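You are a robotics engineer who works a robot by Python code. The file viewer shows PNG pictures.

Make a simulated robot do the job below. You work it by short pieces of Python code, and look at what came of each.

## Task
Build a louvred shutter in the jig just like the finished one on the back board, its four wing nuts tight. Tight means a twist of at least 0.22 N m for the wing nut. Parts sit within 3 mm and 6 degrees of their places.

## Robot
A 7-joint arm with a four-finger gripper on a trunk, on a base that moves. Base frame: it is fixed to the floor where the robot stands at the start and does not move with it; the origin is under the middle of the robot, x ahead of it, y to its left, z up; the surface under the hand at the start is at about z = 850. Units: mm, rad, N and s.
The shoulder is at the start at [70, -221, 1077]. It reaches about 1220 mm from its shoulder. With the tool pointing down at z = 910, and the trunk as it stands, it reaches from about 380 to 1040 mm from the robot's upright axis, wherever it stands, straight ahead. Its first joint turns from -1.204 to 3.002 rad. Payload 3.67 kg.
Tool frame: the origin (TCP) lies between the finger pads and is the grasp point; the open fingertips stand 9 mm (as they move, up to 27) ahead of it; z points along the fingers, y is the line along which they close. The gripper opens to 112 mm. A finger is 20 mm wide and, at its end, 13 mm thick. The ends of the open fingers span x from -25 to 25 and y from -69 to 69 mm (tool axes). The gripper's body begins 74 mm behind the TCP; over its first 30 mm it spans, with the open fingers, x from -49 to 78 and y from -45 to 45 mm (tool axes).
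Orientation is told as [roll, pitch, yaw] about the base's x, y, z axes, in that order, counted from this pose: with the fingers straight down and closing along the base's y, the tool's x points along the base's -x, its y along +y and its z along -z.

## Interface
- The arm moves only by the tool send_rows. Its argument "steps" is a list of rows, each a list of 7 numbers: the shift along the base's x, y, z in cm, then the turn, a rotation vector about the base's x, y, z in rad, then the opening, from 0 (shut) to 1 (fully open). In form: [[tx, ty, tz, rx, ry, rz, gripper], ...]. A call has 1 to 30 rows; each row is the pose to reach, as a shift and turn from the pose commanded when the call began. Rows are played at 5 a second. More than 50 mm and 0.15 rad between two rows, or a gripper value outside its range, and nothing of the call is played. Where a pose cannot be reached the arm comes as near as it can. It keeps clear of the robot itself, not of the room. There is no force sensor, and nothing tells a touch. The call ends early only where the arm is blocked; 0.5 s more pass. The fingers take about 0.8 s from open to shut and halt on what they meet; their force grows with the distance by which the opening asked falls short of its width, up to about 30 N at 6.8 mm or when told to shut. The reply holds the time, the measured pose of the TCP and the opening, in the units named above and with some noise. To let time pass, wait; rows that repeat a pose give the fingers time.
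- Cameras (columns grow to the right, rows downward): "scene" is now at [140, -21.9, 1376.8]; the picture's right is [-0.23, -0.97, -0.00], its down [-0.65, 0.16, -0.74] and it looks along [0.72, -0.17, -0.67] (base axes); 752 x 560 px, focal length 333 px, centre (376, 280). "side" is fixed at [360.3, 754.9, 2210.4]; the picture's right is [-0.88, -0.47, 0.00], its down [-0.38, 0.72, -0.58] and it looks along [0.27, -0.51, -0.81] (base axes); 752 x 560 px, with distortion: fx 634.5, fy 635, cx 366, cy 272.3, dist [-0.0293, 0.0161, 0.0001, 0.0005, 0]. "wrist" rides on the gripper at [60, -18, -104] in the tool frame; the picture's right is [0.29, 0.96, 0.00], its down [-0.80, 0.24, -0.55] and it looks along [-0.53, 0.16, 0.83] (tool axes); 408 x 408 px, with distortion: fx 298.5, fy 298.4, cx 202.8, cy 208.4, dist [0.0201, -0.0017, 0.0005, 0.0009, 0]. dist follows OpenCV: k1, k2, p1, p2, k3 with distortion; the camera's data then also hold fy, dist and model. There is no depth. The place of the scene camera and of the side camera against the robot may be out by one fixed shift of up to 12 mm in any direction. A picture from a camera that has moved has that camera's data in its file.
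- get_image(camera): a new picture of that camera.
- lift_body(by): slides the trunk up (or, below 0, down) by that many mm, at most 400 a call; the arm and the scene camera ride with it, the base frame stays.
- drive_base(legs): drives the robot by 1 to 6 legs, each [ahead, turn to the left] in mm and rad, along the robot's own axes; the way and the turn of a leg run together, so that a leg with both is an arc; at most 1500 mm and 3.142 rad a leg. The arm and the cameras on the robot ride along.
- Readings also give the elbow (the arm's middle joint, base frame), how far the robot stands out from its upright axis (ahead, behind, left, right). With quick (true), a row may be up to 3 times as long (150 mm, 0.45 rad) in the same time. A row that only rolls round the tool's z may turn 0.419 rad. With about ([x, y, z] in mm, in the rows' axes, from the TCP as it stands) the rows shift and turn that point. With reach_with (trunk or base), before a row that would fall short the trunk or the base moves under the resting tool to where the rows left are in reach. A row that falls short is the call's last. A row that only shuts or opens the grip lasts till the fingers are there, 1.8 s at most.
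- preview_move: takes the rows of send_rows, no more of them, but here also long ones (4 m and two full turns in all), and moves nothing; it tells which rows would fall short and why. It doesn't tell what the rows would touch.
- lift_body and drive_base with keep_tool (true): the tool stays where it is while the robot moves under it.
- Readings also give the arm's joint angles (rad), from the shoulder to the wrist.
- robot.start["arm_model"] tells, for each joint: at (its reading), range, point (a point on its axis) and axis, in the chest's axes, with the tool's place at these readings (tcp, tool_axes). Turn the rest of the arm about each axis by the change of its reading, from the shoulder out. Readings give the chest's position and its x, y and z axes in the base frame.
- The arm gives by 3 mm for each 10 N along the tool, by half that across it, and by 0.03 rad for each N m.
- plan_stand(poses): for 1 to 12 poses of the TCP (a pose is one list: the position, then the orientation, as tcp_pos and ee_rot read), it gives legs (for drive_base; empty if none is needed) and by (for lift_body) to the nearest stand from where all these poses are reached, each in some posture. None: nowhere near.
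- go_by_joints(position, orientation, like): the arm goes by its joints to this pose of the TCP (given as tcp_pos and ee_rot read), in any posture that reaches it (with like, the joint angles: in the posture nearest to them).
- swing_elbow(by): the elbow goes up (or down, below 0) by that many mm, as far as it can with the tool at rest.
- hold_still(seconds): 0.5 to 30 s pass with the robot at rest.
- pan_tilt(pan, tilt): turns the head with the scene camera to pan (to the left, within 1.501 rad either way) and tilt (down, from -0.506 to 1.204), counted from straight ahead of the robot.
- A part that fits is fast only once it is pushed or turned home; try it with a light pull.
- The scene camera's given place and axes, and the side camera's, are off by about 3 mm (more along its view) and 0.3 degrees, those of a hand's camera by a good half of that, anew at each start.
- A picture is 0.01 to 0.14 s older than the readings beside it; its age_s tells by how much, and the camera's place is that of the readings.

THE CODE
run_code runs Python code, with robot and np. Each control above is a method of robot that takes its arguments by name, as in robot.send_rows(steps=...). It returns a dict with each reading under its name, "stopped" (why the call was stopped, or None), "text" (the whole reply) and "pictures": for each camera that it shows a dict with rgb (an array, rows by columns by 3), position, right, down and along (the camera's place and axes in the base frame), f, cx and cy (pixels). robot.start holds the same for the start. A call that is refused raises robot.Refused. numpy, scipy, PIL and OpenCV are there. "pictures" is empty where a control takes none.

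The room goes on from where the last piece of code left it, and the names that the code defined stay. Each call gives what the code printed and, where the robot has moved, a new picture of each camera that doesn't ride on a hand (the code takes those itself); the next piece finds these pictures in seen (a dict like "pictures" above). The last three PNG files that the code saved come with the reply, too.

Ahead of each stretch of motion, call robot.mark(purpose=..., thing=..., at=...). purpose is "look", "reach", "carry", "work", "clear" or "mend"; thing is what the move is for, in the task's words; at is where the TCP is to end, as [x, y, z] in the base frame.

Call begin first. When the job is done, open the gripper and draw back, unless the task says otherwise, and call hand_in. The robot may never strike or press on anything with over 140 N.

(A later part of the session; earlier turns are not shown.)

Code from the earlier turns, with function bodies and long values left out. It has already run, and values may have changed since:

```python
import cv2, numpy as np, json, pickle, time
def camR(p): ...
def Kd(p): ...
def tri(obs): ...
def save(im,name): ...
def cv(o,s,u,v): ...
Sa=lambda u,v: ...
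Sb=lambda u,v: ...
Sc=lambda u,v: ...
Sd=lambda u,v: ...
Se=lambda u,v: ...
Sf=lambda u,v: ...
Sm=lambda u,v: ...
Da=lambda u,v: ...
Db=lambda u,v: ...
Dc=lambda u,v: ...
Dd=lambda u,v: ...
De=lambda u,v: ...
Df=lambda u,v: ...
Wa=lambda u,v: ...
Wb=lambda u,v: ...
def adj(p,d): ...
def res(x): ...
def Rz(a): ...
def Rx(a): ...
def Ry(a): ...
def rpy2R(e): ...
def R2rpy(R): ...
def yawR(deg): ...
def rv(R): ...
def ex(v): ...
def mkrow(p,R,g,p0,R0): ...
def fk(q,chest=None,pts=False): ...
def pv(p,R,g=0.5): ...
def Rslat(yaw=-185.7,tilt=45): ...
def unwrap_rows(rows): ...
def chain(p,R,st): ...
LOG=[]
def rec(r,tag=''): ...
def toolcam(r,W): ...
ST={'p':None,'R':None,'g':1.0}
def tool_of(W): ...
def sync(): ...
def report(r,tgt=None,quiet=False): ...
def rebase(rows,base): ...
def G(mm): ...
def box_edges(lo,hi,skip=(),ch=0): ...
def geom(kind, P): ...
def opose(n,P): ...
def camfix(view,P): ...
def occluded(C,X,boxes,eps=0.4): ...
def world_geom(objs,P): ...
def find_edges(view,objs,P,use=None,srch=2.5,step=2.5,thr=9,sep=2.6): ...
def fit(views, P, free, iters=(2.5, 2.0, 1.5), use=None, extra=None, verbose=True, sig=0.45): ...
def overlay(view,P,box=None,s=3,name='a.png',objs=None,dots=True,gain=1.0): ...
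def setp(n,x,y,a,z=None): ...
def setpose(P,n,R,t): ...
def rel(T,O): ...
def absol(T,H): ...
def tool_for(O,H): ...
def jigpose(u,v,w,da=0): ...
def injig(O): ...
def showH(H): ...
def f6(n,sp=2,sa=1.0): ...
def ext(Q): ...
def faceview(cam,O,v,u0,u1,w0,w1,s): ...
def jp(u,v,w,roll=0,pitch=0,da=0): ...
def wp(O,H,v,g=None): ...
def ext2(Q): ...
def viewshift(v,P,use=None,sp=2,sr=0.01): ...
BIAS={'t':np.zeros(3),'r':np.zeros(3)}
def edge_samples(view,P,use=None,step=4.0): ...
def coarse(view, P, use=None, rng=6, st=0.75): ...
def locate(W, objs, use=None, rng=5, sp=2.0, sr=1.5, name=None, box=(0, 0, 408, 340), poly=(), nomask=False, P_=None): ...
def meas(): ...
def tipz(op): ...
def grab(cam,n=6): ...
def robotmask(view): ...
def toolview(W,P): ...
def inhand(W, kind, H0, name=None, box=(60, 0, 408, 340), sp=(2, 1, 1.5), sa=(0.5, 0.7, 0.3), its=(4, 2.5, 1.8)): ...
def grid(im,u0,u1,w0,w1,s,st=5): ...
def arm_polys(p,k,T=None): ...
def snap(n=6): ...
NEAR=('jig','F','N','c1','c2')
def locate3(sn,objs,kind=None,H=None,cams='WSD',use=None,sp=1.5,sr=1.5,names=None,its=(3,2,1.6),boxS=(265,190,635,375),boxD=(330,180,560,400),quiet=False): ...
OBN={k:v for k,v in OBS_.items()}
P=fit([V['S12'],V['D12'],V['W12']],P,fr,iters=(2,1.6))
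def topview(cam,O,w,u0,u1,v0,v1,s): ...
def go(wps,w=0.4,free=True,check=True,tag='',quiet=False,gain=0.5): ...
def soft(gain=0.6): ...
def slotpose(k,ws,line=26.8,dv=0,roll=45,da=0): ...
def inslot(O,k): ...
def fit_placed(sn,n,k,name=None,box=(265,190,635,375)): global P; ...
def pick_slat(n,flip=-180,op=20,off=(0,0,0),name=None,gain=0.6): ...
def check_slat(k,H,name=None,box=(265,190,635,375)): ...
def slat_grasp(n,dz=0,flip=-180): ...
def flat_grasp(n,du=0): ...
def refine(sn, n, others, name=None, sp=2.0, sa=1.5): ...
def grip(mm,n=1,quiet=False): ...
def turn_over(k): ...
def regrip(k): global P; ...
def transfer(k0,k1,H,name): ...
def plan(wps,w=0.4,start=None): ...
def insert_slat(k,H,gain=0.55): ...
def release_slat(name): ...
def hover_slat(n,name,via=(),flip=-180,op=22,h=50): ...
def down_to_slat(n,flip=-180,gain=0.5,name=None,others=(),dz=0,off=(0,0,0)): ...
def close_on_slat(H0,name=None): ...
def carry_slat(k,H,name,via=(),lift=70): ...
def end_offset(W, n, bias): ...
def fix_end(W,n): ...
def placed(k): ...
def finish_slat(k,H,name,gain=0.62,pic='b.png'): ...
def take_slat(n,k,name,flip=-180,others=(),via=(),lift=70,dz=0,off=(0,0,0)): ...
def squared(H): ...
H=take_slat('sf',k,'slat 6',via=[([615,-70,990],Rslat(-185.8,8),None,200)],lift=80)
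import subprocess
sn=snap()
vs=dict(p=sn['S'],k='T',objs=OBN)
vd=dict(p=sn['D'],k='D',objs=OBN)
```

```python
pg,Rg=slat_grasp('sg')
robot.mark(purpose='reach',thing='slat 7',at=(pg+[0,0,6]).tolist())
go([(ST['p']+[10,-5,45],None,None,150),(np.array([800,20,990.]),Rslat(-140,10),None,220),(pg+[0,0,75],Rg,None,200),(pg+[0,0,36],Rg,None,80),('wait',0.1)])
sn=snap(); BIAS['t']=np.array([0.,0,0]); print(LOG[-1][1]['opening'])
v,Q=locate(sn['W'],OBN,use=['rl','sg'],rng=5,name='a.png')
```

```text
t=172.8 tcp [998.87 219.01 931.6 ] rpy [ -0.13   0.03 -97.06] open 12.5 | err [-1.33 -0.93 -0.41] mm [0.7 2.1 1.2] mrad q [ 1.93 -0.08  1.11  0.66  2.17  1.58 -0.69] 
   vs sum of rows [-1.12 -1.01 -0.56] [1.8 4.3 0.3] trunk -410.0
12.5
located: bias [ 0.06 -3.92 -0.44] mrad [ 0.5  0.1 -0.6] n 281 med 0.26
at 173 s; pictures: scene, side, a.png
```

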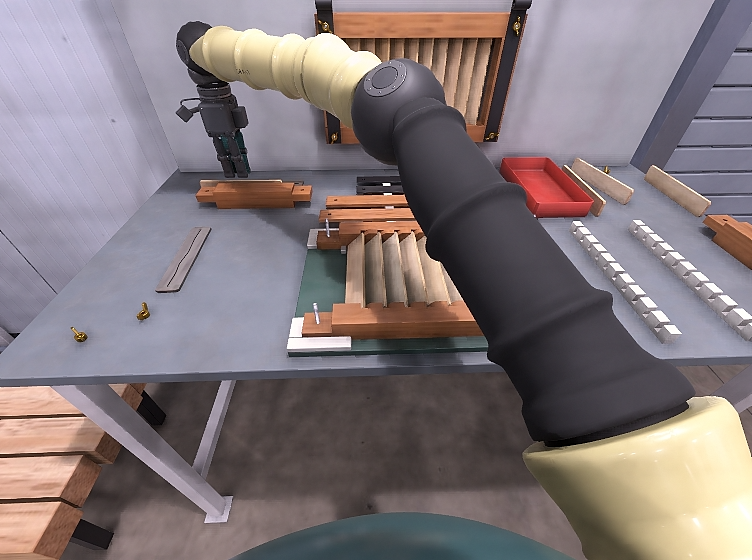

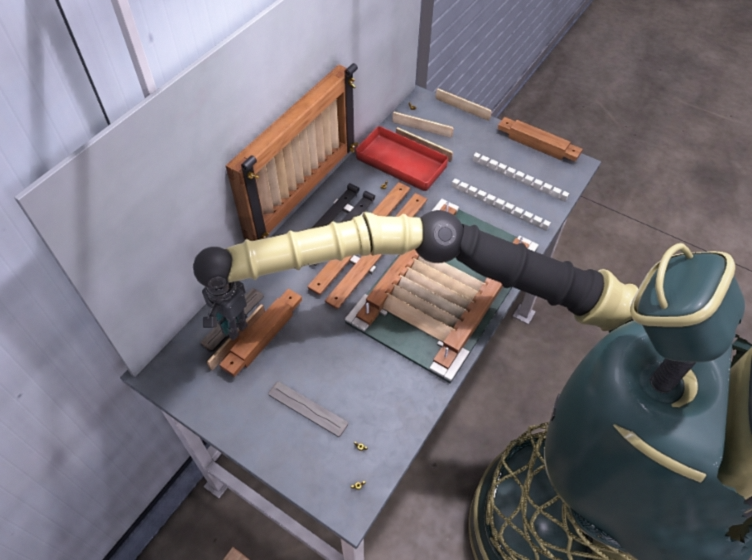

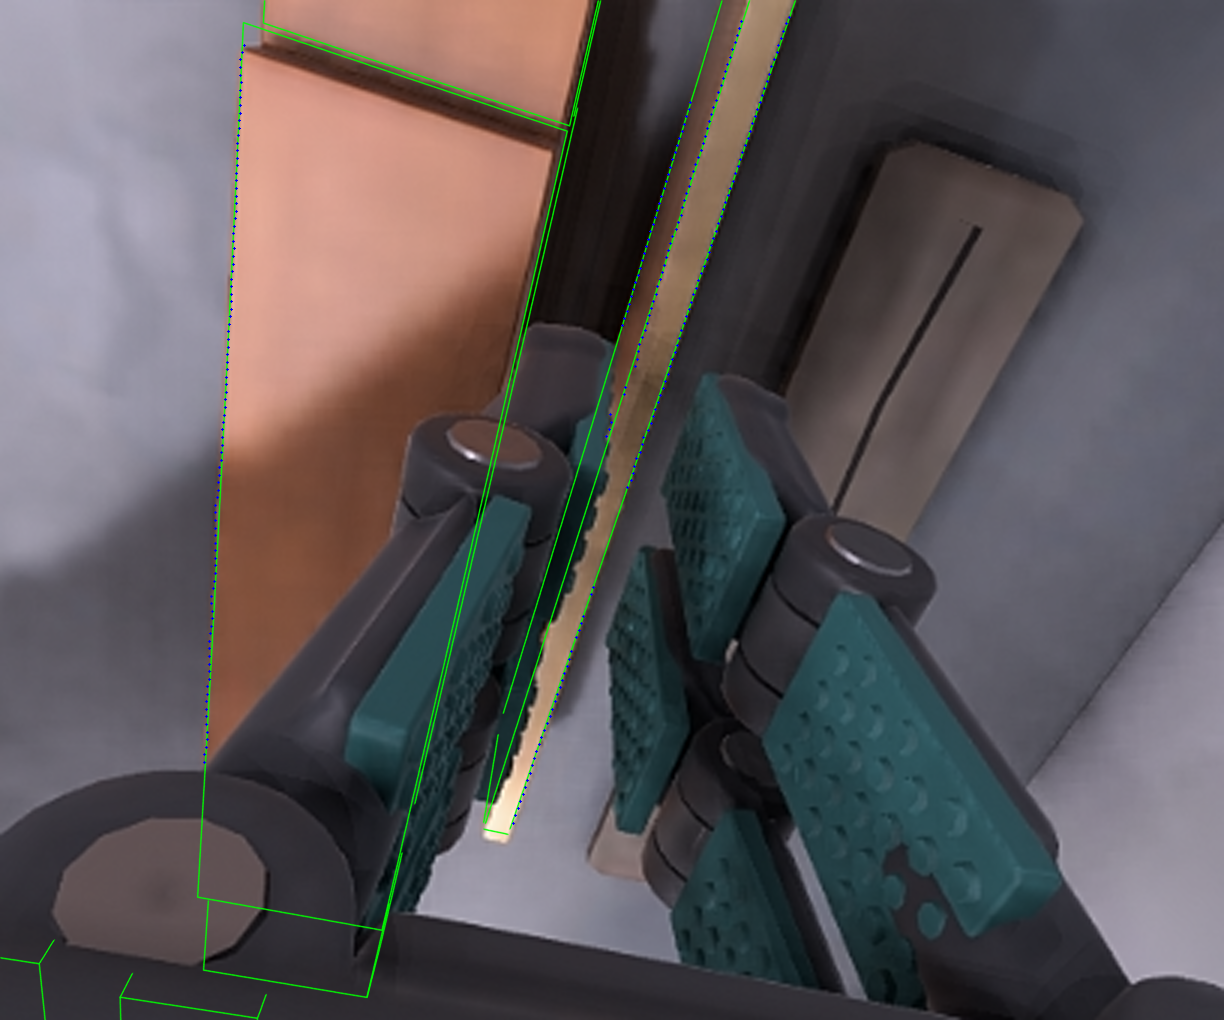

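```python
BIAS['t']=np.array([0.4,0.3,-0.5]); BIAS['r']=np.zeros(3)
W=sn['W']; Q=dict(P); p,R=tool_of(W); us=['rl','sg']
vw=dict(p=W,k='W',objs=OBN,id='tmp',use=us); vs=dict(p=sn['S'],k='T',objs=OBN,id='ts',poly=sn['pS'],use=us); vd=dict(p=sn['D'],k='D',objs=OBN,id='td',poly=sn['pD'],use=us)
fr={'sg.x':(None,.6),'sg.y':(None,1),'sg.a':(None,.4),'rl.x':(None,1),'rl.y':(None,.6),'rl.a':(None,.4)}
print({k:round(v,2) for k,v in P.items() if k.startswith('r') and '.' not in k})
for i in range(6):
    Q['tmp_%d'%i]=(R.T@BIAS['t'])[i] if i<3 else 0; fr['tmp_%d'%i]=(None,1.5) if i<3 else (0,1.2)
    for k in('ts','td'): Q[k+'_%d'%i]=0; fr[k+'_%d'%i]=(0,0.4)
Q=fit([vw,vs,vd],Q,fr,iters=(4,3,2,1.6))
overlay(vw,Q,(40,0,300,300),4,'a.png')
print(subprocess.run('grep -n -A14 "==.rail" lib*.py | head -60',shell=True,capture_output=True,text=True).stdout)
```

```text
{'rL': np.float64(258.4), 'rW': np.float64(43.39), 'rB': np.float64(177.72), 'rH': np.float64(42.66), 'rT0': np.float64(18.08), 'rT1': np.float64(34.67)}
views: [(290, 0.19), (98, 0.16), (88, 0.1)]
sg.x 1000.25±0.40, sg.y 220.09±0.57, sg.a 83.09±0.11, rl.x 952.57±0.41, rl.y 180.91±0.37, rl.a 83.64±0.08, tmp_0 -0.62±0.44, ts_0 0.00±0.37, td_0 -0.01±0.36, tmp_1 0.45±0.43, ts_1 0.03±0.34, td_1 -0.01±0.37, tmp_2 0.28±0.58, ts_2 -0.01±0.31, td_2 0.03±0.39, tmp_3 0.04±1.10, ts_3 0.01±0.38, td_3 -0.02±0.30, tmp_4 0.01±1.17, ts_4 -0.01±0.33, td_4 -0.03±0.29, tmp_5 -0.32±1.08, ts_5 0.01±0.36, td_5 -0.04±0.37
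lib6.py:31:    elif kind=='rail':
lib6.py-32-        L,W,B=P['rL']/2,P['rW']/2,P['rB']/2
lib6.py-33-        add([-B,-W,0],[B,W,P['rH']],skip=('u- v-','u- v+','u+ v-','u+ v+'))
lib6.py-34-        add([B,-W,P['rT0']],[L,W,P['rT1']],skip=('u- v-','u- v+'))
lib6.py-35-        add([-L,-W,P['rT0']],[-B,W,P['rT1']],skip=('u+ v-','u+ v+'))
lib6.py-36-    elif kind=='slat':
lib6.py-37-        L,W,H=P['sL']/2,P['sT']/2,P['sH']; c=3
lib6.py-38-        Bx.append((np.array([-L+c,-W,0]),np.array([L-c,W,H]))); Bx.append((np.array([-L,-W,c]),np.array([L,W,H-c])))
lib6.py-39-        for v in(-W,W):
lib6.py-40-            for w in(0,H): E.append((np.array([-L+c+1,v,w]),np.array([L-c-1,v,w])))
lib6.py-41-            for u in(-L,L): E.append((np.array([u,v,c+1]),np.array([u,v,H-c-1])))
lib6.py-42-        for e in(-1,1): E.append((np.array([e*(L-P.get('sC',3)),-W,H]),np.array([e*(L-P.get('sC',3)),W,H])))
lib6.py-43-    elif kind=='cover': add([-P['cL']/2,-P['cW']/2,0],[P['cL']/2,P['cW']/2,P['cT']],skip=('w-',))
lib6.py-44-    elif kind=='strap': add([-P['hA'],-P['hW']/2,0],[P['hB'],P['hW']/2,P['hT']],skip=('w-','u+'))
lib6.py-45-    elif kind=='jig':
at 173 s; pictures: a.png
```

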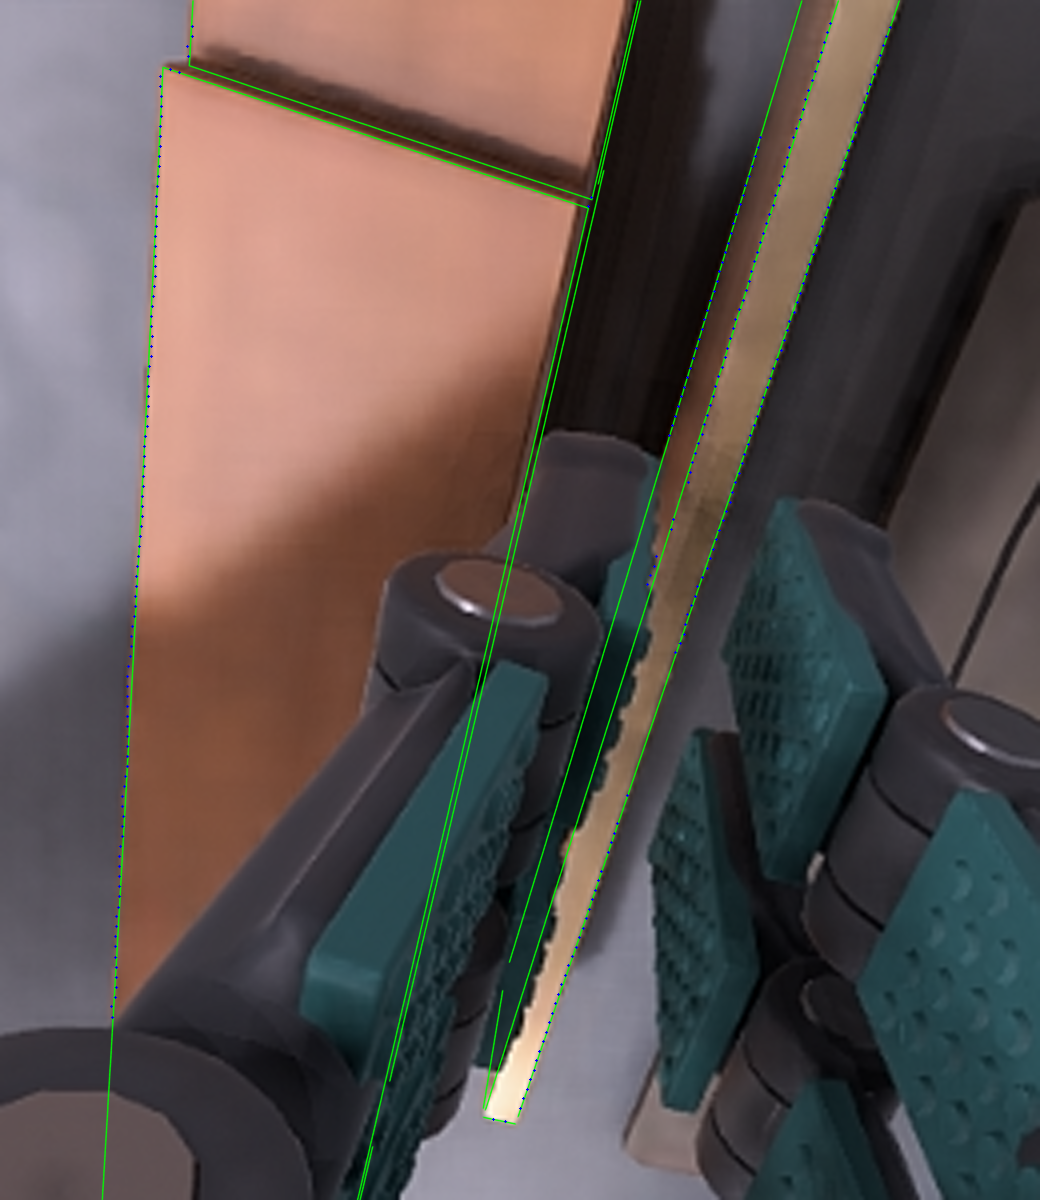

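```python
for a in fr:
    if '.' in a: P[a]=Q[a]
c0=camfix(dict(p=W,k='W'),Q); c1=camfix(vw,Q); dR=camR(c1).T@camR(c0)
BIAS['t']=c1['position']+dR@(p-c0['position'])-p; BIAS['r']=rv(dR); print(BIAS)
soft(0.7); pg,Rg=slat_grasp('sg',6); pg=pg+Rg[:,1]*0.6
go([(pg+[0,0,20],Rg,None,40),(pg,Rg,None,35),('wait',0.1)],w=0.3)
W=grab('wrist',6); locate(W,OBN,use=['sg','rl'],rng=0,name='a.png',sp=1.0); H0=rel(meas()[:2],opose('sg',P)); showH(H0)
```

```text
{'t': array([ 0.39, -0.67, -0.28]), 'r': array([0., 0., 0.])}
t=174.1 tcp [1001.71  220.2   902.85] rpy [ -0.22   0.1  -97.01] open 12.5 | err [0.86 0.18 0.84] mm [ 2.2  3.6 -1.7] mrad q [ 1.91 -0.07  1.11  0.69  2.16  1.54 -0.68] 
   vs sum of rows [ 0.02 -1.07  0.72] [ 3.8  6.7 -1.7] trunk -410.0
located: bias [-0.69 -0.8  -0.19] mrad [ 0.3 -0.3 -0.1] n 372 med 0.22
in hand: t [-0.13 -0.2  54.44] rot [179.8   -0.12  -0.12]
at 174 s; pictures: scene, side, a.png
```

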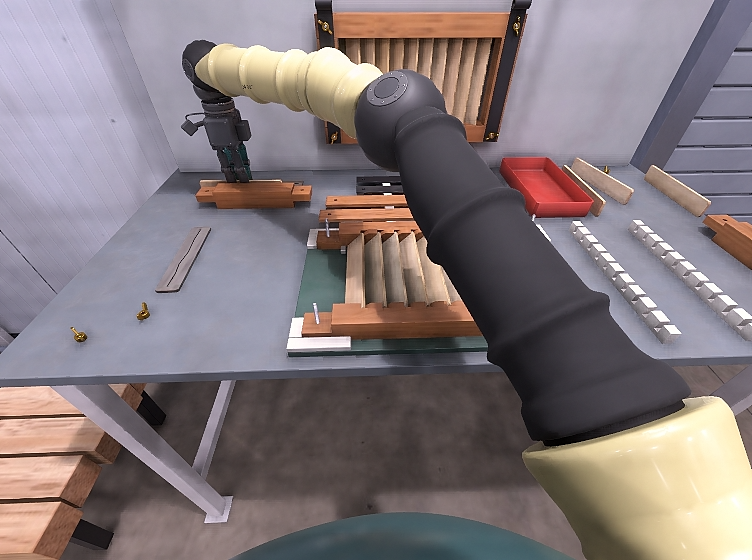

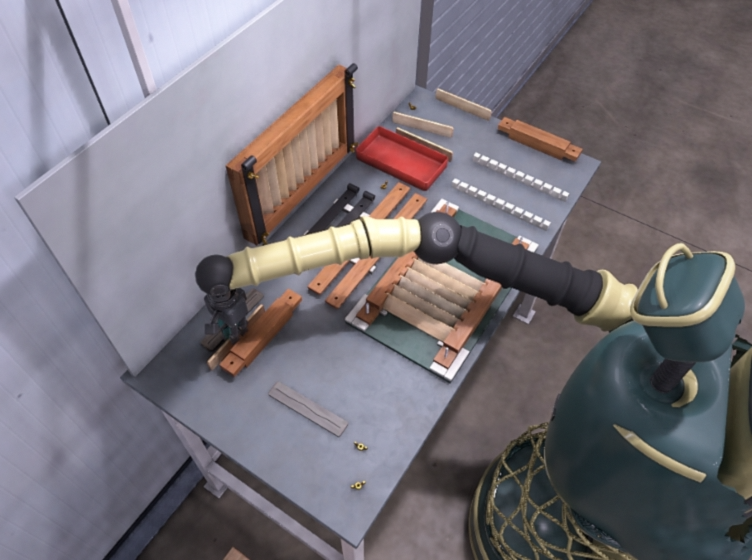

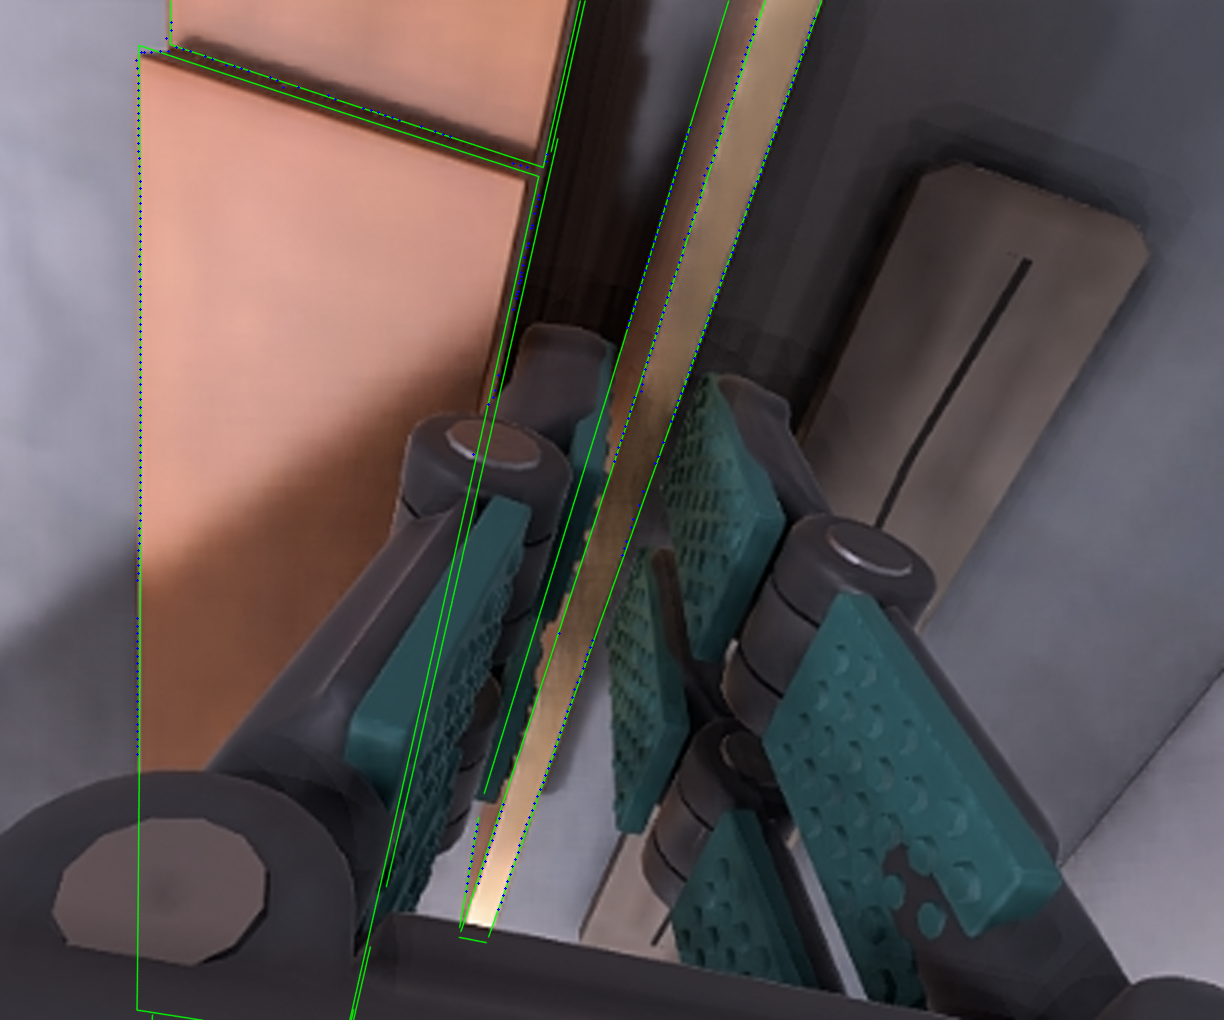

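```python
H=squared(close_on_slat(H0)); OBN.pop('sg'); soft(0.5)
b=np.array([0.3,-0.6,-0.4]); ST['p']=ST['p']+b-BIAS['t']; BIAS['t']=b; BIAS['r']=np.zeros(3)
carry_slat(3,H,'slat 7',via=[(np.array([860,60,1000.]),yawR(-135),None,220),(np.array([640,-150,1000.]),Rslat(-185.8,15),None,200)],lift=80)
sn=snap(); H=squared(inhand(sn['W'],'slat',H,sp=(0.05,0.2,0.7),sa=(0.2,0.4,0.15)))
Q=locate3(sn,OBN,'slat',H,use=NEAR,names=('a.png','b.png',None),boxS=(300,150,620,350)); print(inslot(opose('h',Q),3))
```

```text
t=174.7 tcp [1000.84  219.89  902.63] rpy [ -0.21   0.13 -97.03] open 6.0 q [ 1.91 -0.07  1.11  0.69  2.16  1.54 -0.68] 
n 142 in hand: t [-0.13 -0.25 53.97] rot [-179.64    0.05    0.03]
t=180.2 tcp [ 611.36 -280.71  943.27] rpy [-44.97  -0.17 174.32] open 6.0 | err [ 0.18 -1.36  1.44] mm [-0.2  2.8  1.3] mrad q [2.74 1.6  0.72 2.22 2.26 1.24 0.84] 
   vs sum of rows [ 0.39 -2.54  1.53] [ 4.8  1.1 -0.8] trunk -410.0
n 119 in hand: t [-0.13 -0.17 54.37] rot [179.93  -0.08  -0.04]
located: bias [ 0.18 -0.75 -1.67] mrad [ 0.2 -2.1 -1.1] n [153, 1069, 571] sd [0.31 0.31 0.2  0.69 1.02 1.08]
ws 42.9 line 26.1 (far 26.0 near 26.1) v -0.3 roll 45.0 pitch 0.10 yaw 0.07
at 180 s; pictures: scene, side, a.png, b.png
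```

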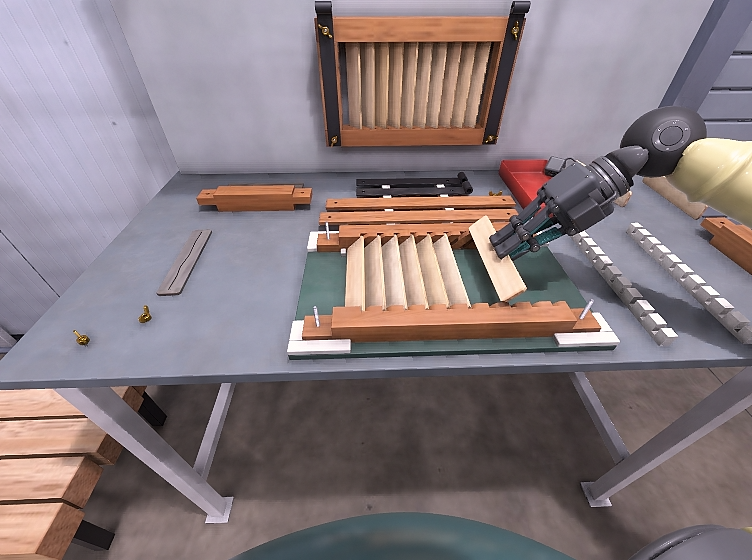

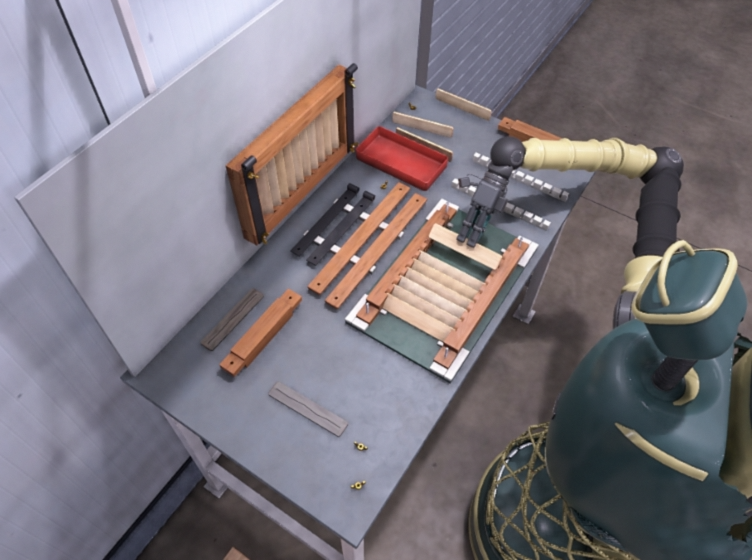

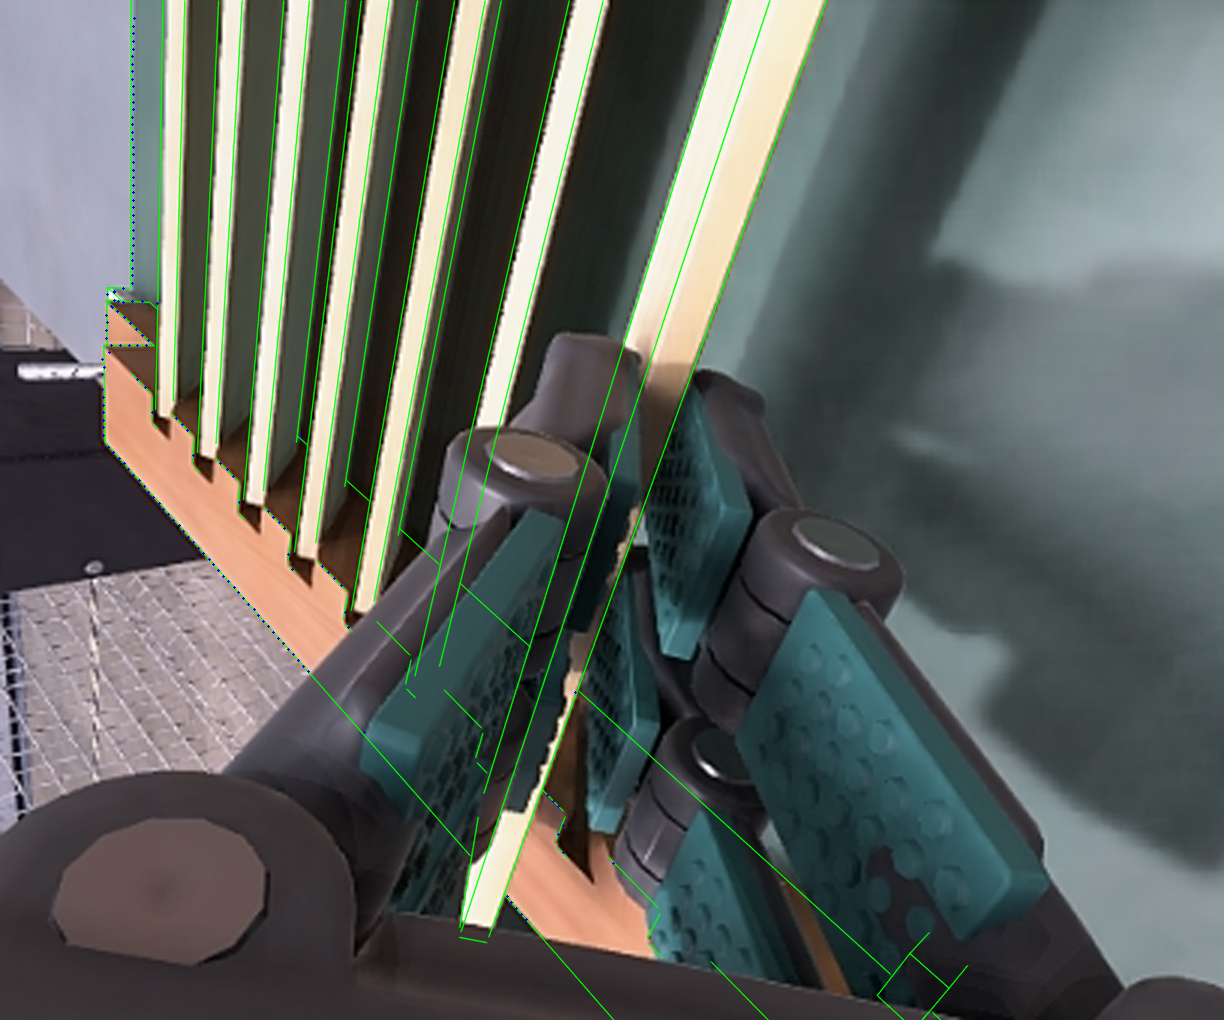

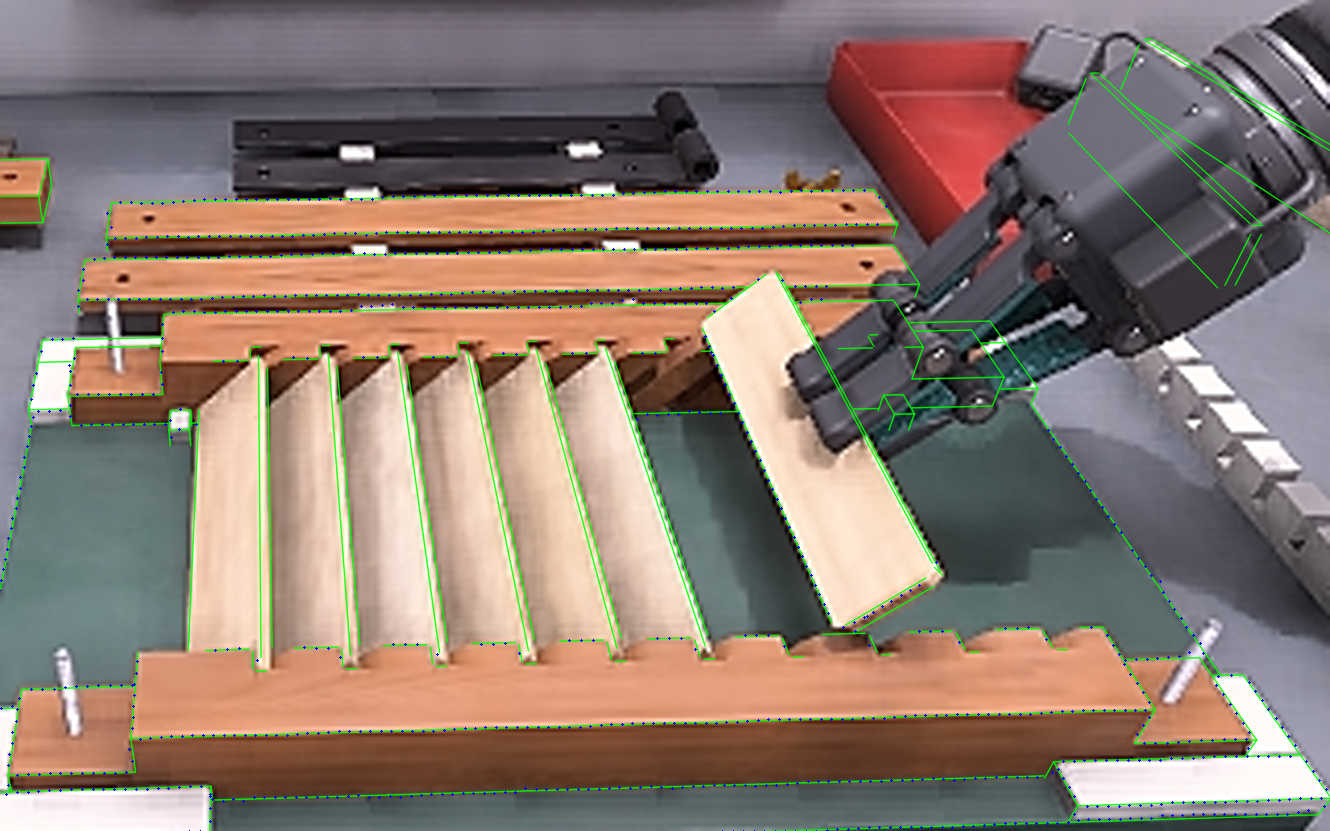

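```python
finish_slat(3,H,'slat 7',gain=0.65)
b=np.array([-1.0,3.0,-1.0]); ST['p']=ST['p']+0*b; 
hover_slat('si','slat 8',via=[(ST['p']+[10,-5,45],None,None,150)])
sn=snap(); BIAS['t']=np.array([-1.3,4.0,-1.0]); BIAS['r']=np.zeros(3)
locate(sn['W'],OBN,use=['si','sh','sj'],rng=4,name='a.png')
```

```text
t=182.1 tcp [ 614.43 -244.46  904.38] rpy [-44.92  -0.01 174.14] open 6.0 | err [-0.43 -1.44 -1.54] mm [-1.2  1.  -2.7] mrad q [2.68 1.54 0.66 2.26 2.23 1.09 0.83] 
   vs sum of rows [-0.05 -3.45 -0.06] [ 3.5  1.9 -3.5] trunk -418.0
located: bias [ 1.2  -0.78  0.61] mrad [ 0.6 -1.5 -0.2] n [154, 1002, 522] sd [0.45 0.4  0.3  0.85 1.19 1.31]
ws 7.5 line 27.2 (far 27.1 near 27.4) v -0.9 roll 44.9 pitch 0.09 yaw -0.00
n 125 in hand: t [-0.13 -0.01 54.51] rot [-179.98    0.08   -0.13]
t=188.6 tcp [ 928.29 -681.17  947.56] rpy [  -0.03   -0.16 -174.67] open 21.6 | err [-0.81  0.26  1.55] mm [ 0.2  2.8 -1.2] mrad q [ 2.25  0.97  0.73  0.92  2.01  1.6  -0.2 ] 
   vs sum of rows [-1.45 -1.72  0.75] [ 4.9  2.9 -1.9] trunk -418.0
located: bias [-3.61  4.68 -2.14] mrad [-1.9  0.8 -0.1] n 472 med 0.15
at 189 s; pictures: scene, side, b.png, a.png
```

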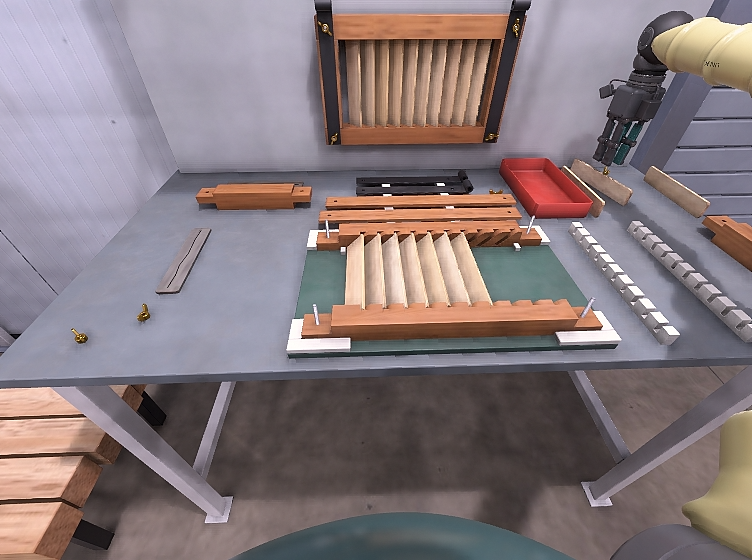

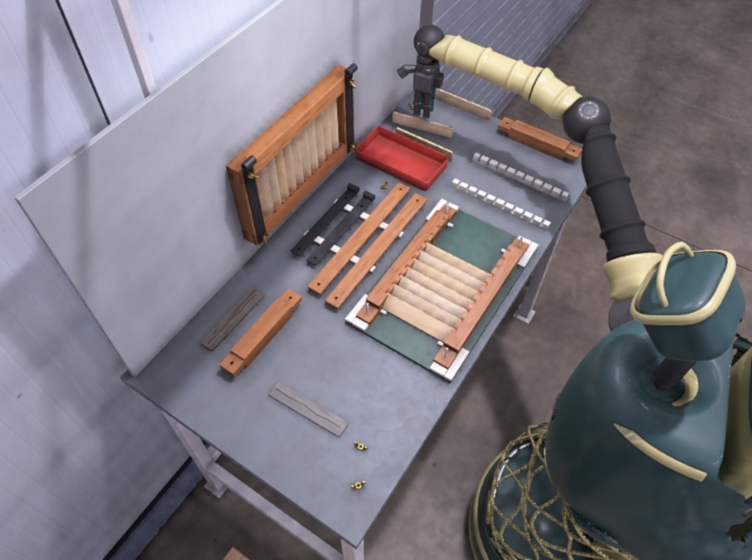

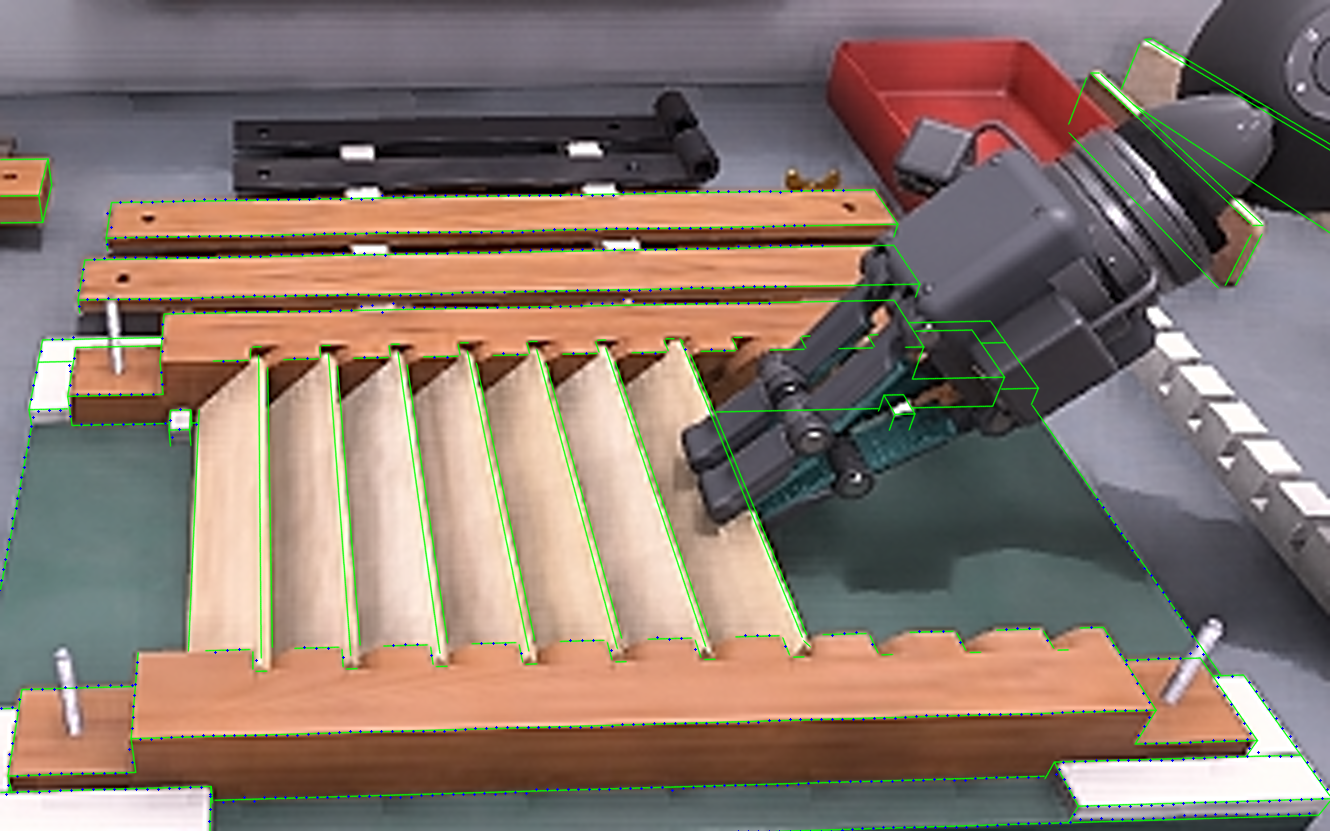

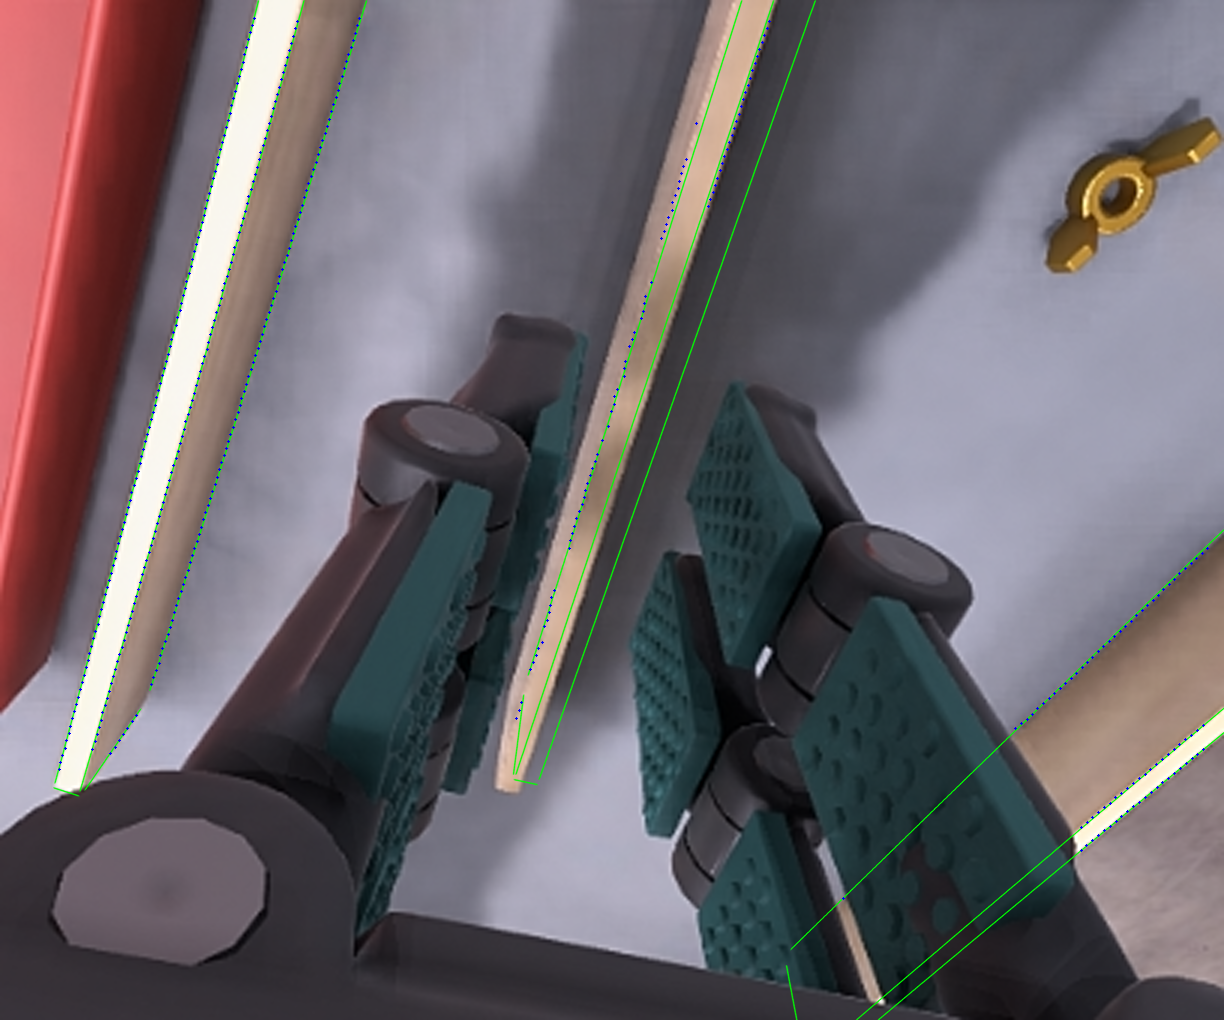

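```python
SN_si=sn; B_si=dict(t=BIAS['t'].copy(),r=BIAS['r'].copy())
P['si.y']+=5.3; P['si.x']-=3
refine(sn,'si',['sh','sj'],'a.png',sp=2,sa=1.0)
print([round(P['si'+a],2) for a in('.x','.y','.a')])
vs=dict(p=sn['S'],k='T',objs=OBN); vd=dict(p=sn['D'],k='D',objs=OBN)
overlay(vs,P,(540,140,720,230),7,'b.png'); overlay(vd,P,(370,75,510,175),8,'c.png')
```

```text
si moved by [np.float64(-1.08), np.float64(-1.32), np.float64(0.58)] bias [-2.85  4.31 -1.87] [ 0.3  0.3 -0.4]
[np.float64(925.02), np.float64(-677.45), np.float64(5.98)]
at 189 s; pictures: a.png, b.png, c.png
```

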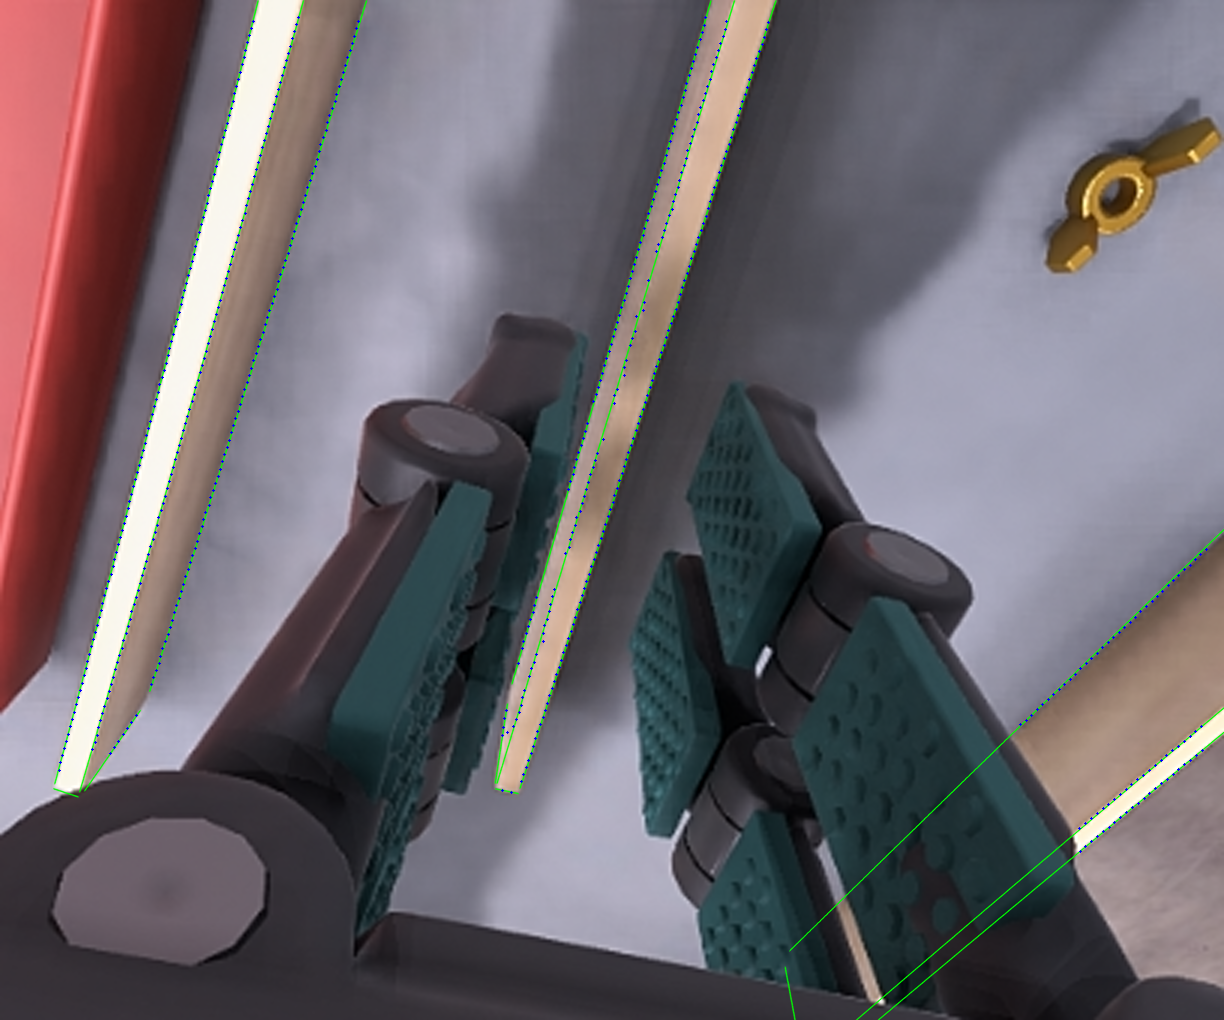

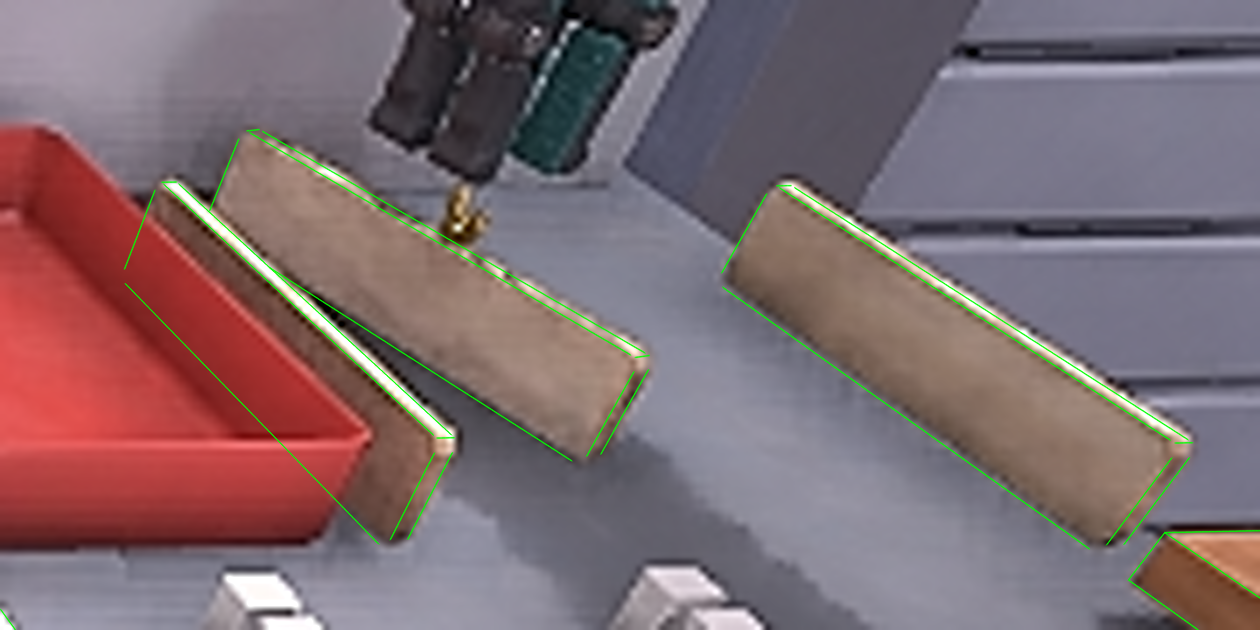

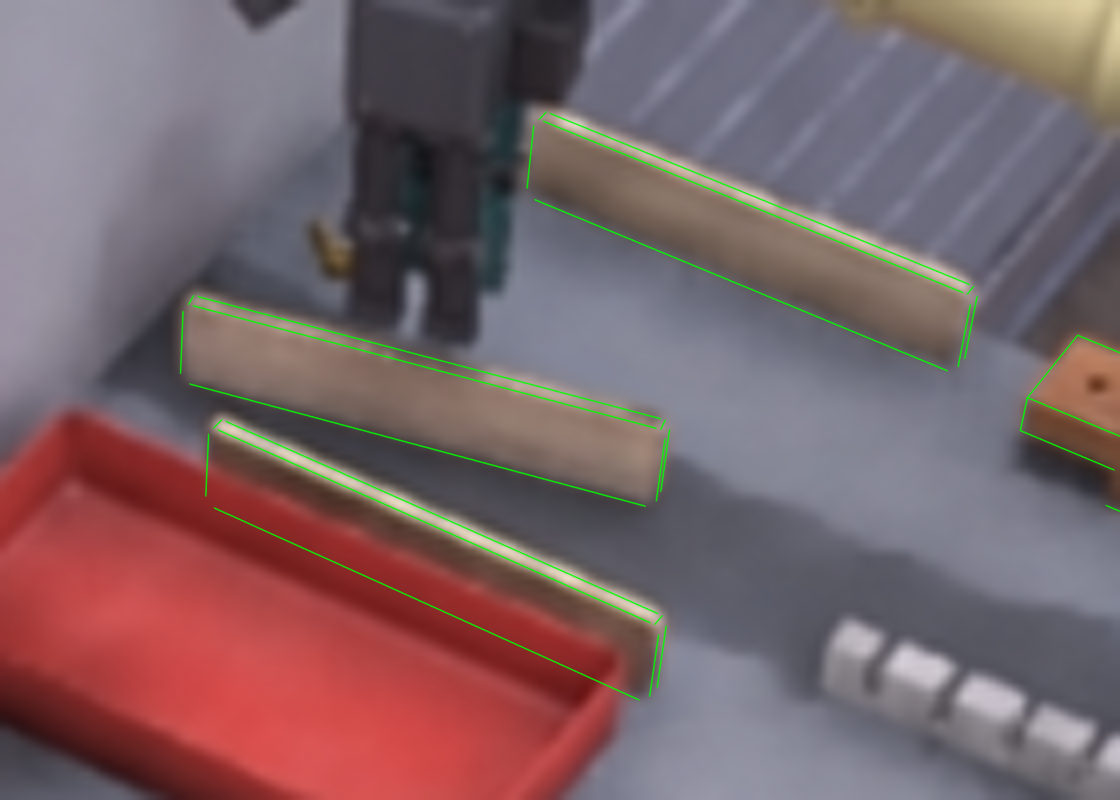

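```python
src='''
def setbias(t,r=None):
    t=np.array(t,float); ST['p']=ST['p']+t-BIAS['t']; BIAS['t']=t; BIAS['r']=np.zeros(3) if r is None else r
def take_slat(n,k,name,flip=-180,others=(),via=(),lift=80,dz=0,off=(0,0,0),b=(0.5,-0.3,-0.9)):
    H0=down_to_slat(n,flip,others=others,dz=dz,off=off)
    y=H0[1][1]+H0[0][1,2]*30
    if abs(y)>1.4:
        go([(ST['p']+ST['R'][:,1]*y*0.75,None,None,10)],w=0.2)
        locate(grab('wrist',6),OBN,use=[n]+list(others),rng=0,sp=1.0); H0=rel(meas()[:2],opose(n,P)); showH(H0)
        if abs(H0[1][1]+H0[0][1,2]*30)>1.6: raise RuntimeError('not centred')
    H=squared(close_on_slat(H0)); OBN.pop(n); soft(0.5); setbias(b)
    carry_slat(k,H,name,via,lift)
    sn=snap(); H=squared(inhand(sn['W'],'slat',H,sp=(0.05,0.2,0.7),sa=(0.2,0.4,0.15)))
    Q=locate3(sn,OBN,'slat',H,use=NEAR,names=('a.png','b.png',None),boxS=(330,150,650,350)); print(inslot(opose('h',Q),k))
    return H
'''
open('lib22.py','w').write(src); exec(src)
NUTV=[(SN_si['W'],dict(t=BIAS['t'].copy(),r=BIAS['r'].copy()))]
ST['p']=ST['p']+BIAS['t']-np.array([1.2,-0.78,0.61]); print(ST['p'],meas()[0])
H=take_slat('si',2,'slat 8',others=['sh','sj'],dz=2)
```

```text
[ 925.06 -676.34  943.53] [ 924.24 -676.08  945.08]
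t=191.1 tcp [ 925.83 -677.38  898.05] rpy [  -0.11    0.23 -174.14] open 21.6 | err [0.81 0.06 0.04] mm [ 2.4 -3.8 -2. ] mrad q [ 2.22  1.    0.72  0.96  2.    1.53 -0.19] 
   vs sum of rows [-0.24 -1.79  0.01] [ 7.3 -3.2 -3.1] trunk -414.0
located: bias [-3.05  3.52 -0.8 ] mrad [ 0.3  0.3 -0.8] n 583 med 0.17
in hand: t [-0.74 -0.68 50.61] rot [179.89  -0.23  -0.13]
t=191.6 tcp [ 925.92 -677.23  899.6 ] rpy [  -0.13    0.14 -174.27] open 6.2 q [ 2.21  1.    0.72  0.96  2.    1.53 -0.19] 
n 167 in hand: t [-0.74 -0.36 50.29] rot [-179.6     0.04   -0.05]
t=196.0 tcp [ 609.9  -310.58  939.89] rpy [-44.89  -0.07 174.05] open 6.2 | err [ 1.08 -1.98  0.65] mm [-1.7  1.4 -3.4] mrad q [2.57 1.64 0.92 2.19 2.26 1.31 0.81] 
   vs sum of rows [ 0.68 -2.94  0.36] [ 4.9  2.8 -6.7] trunk -414.0
n 125 in hand: t [-0.74 -0.22 50.79] rot [179.83  -0.11  -0.07]
located: bias [-0.66 -0.05 -1.14] mrad [ 1.1 -1.1  0.4] n [162, 1120, 569] sd [0.28 0.29 0.17 0.6  0.97 1.04]
ws 43.0 line 26.0 (far 25.7 near 26.4) v -0.4 roll 45.0 pitch 0.08 yaw -0.10
at 196 s; pictures: scene, side, a.png, b.png
```

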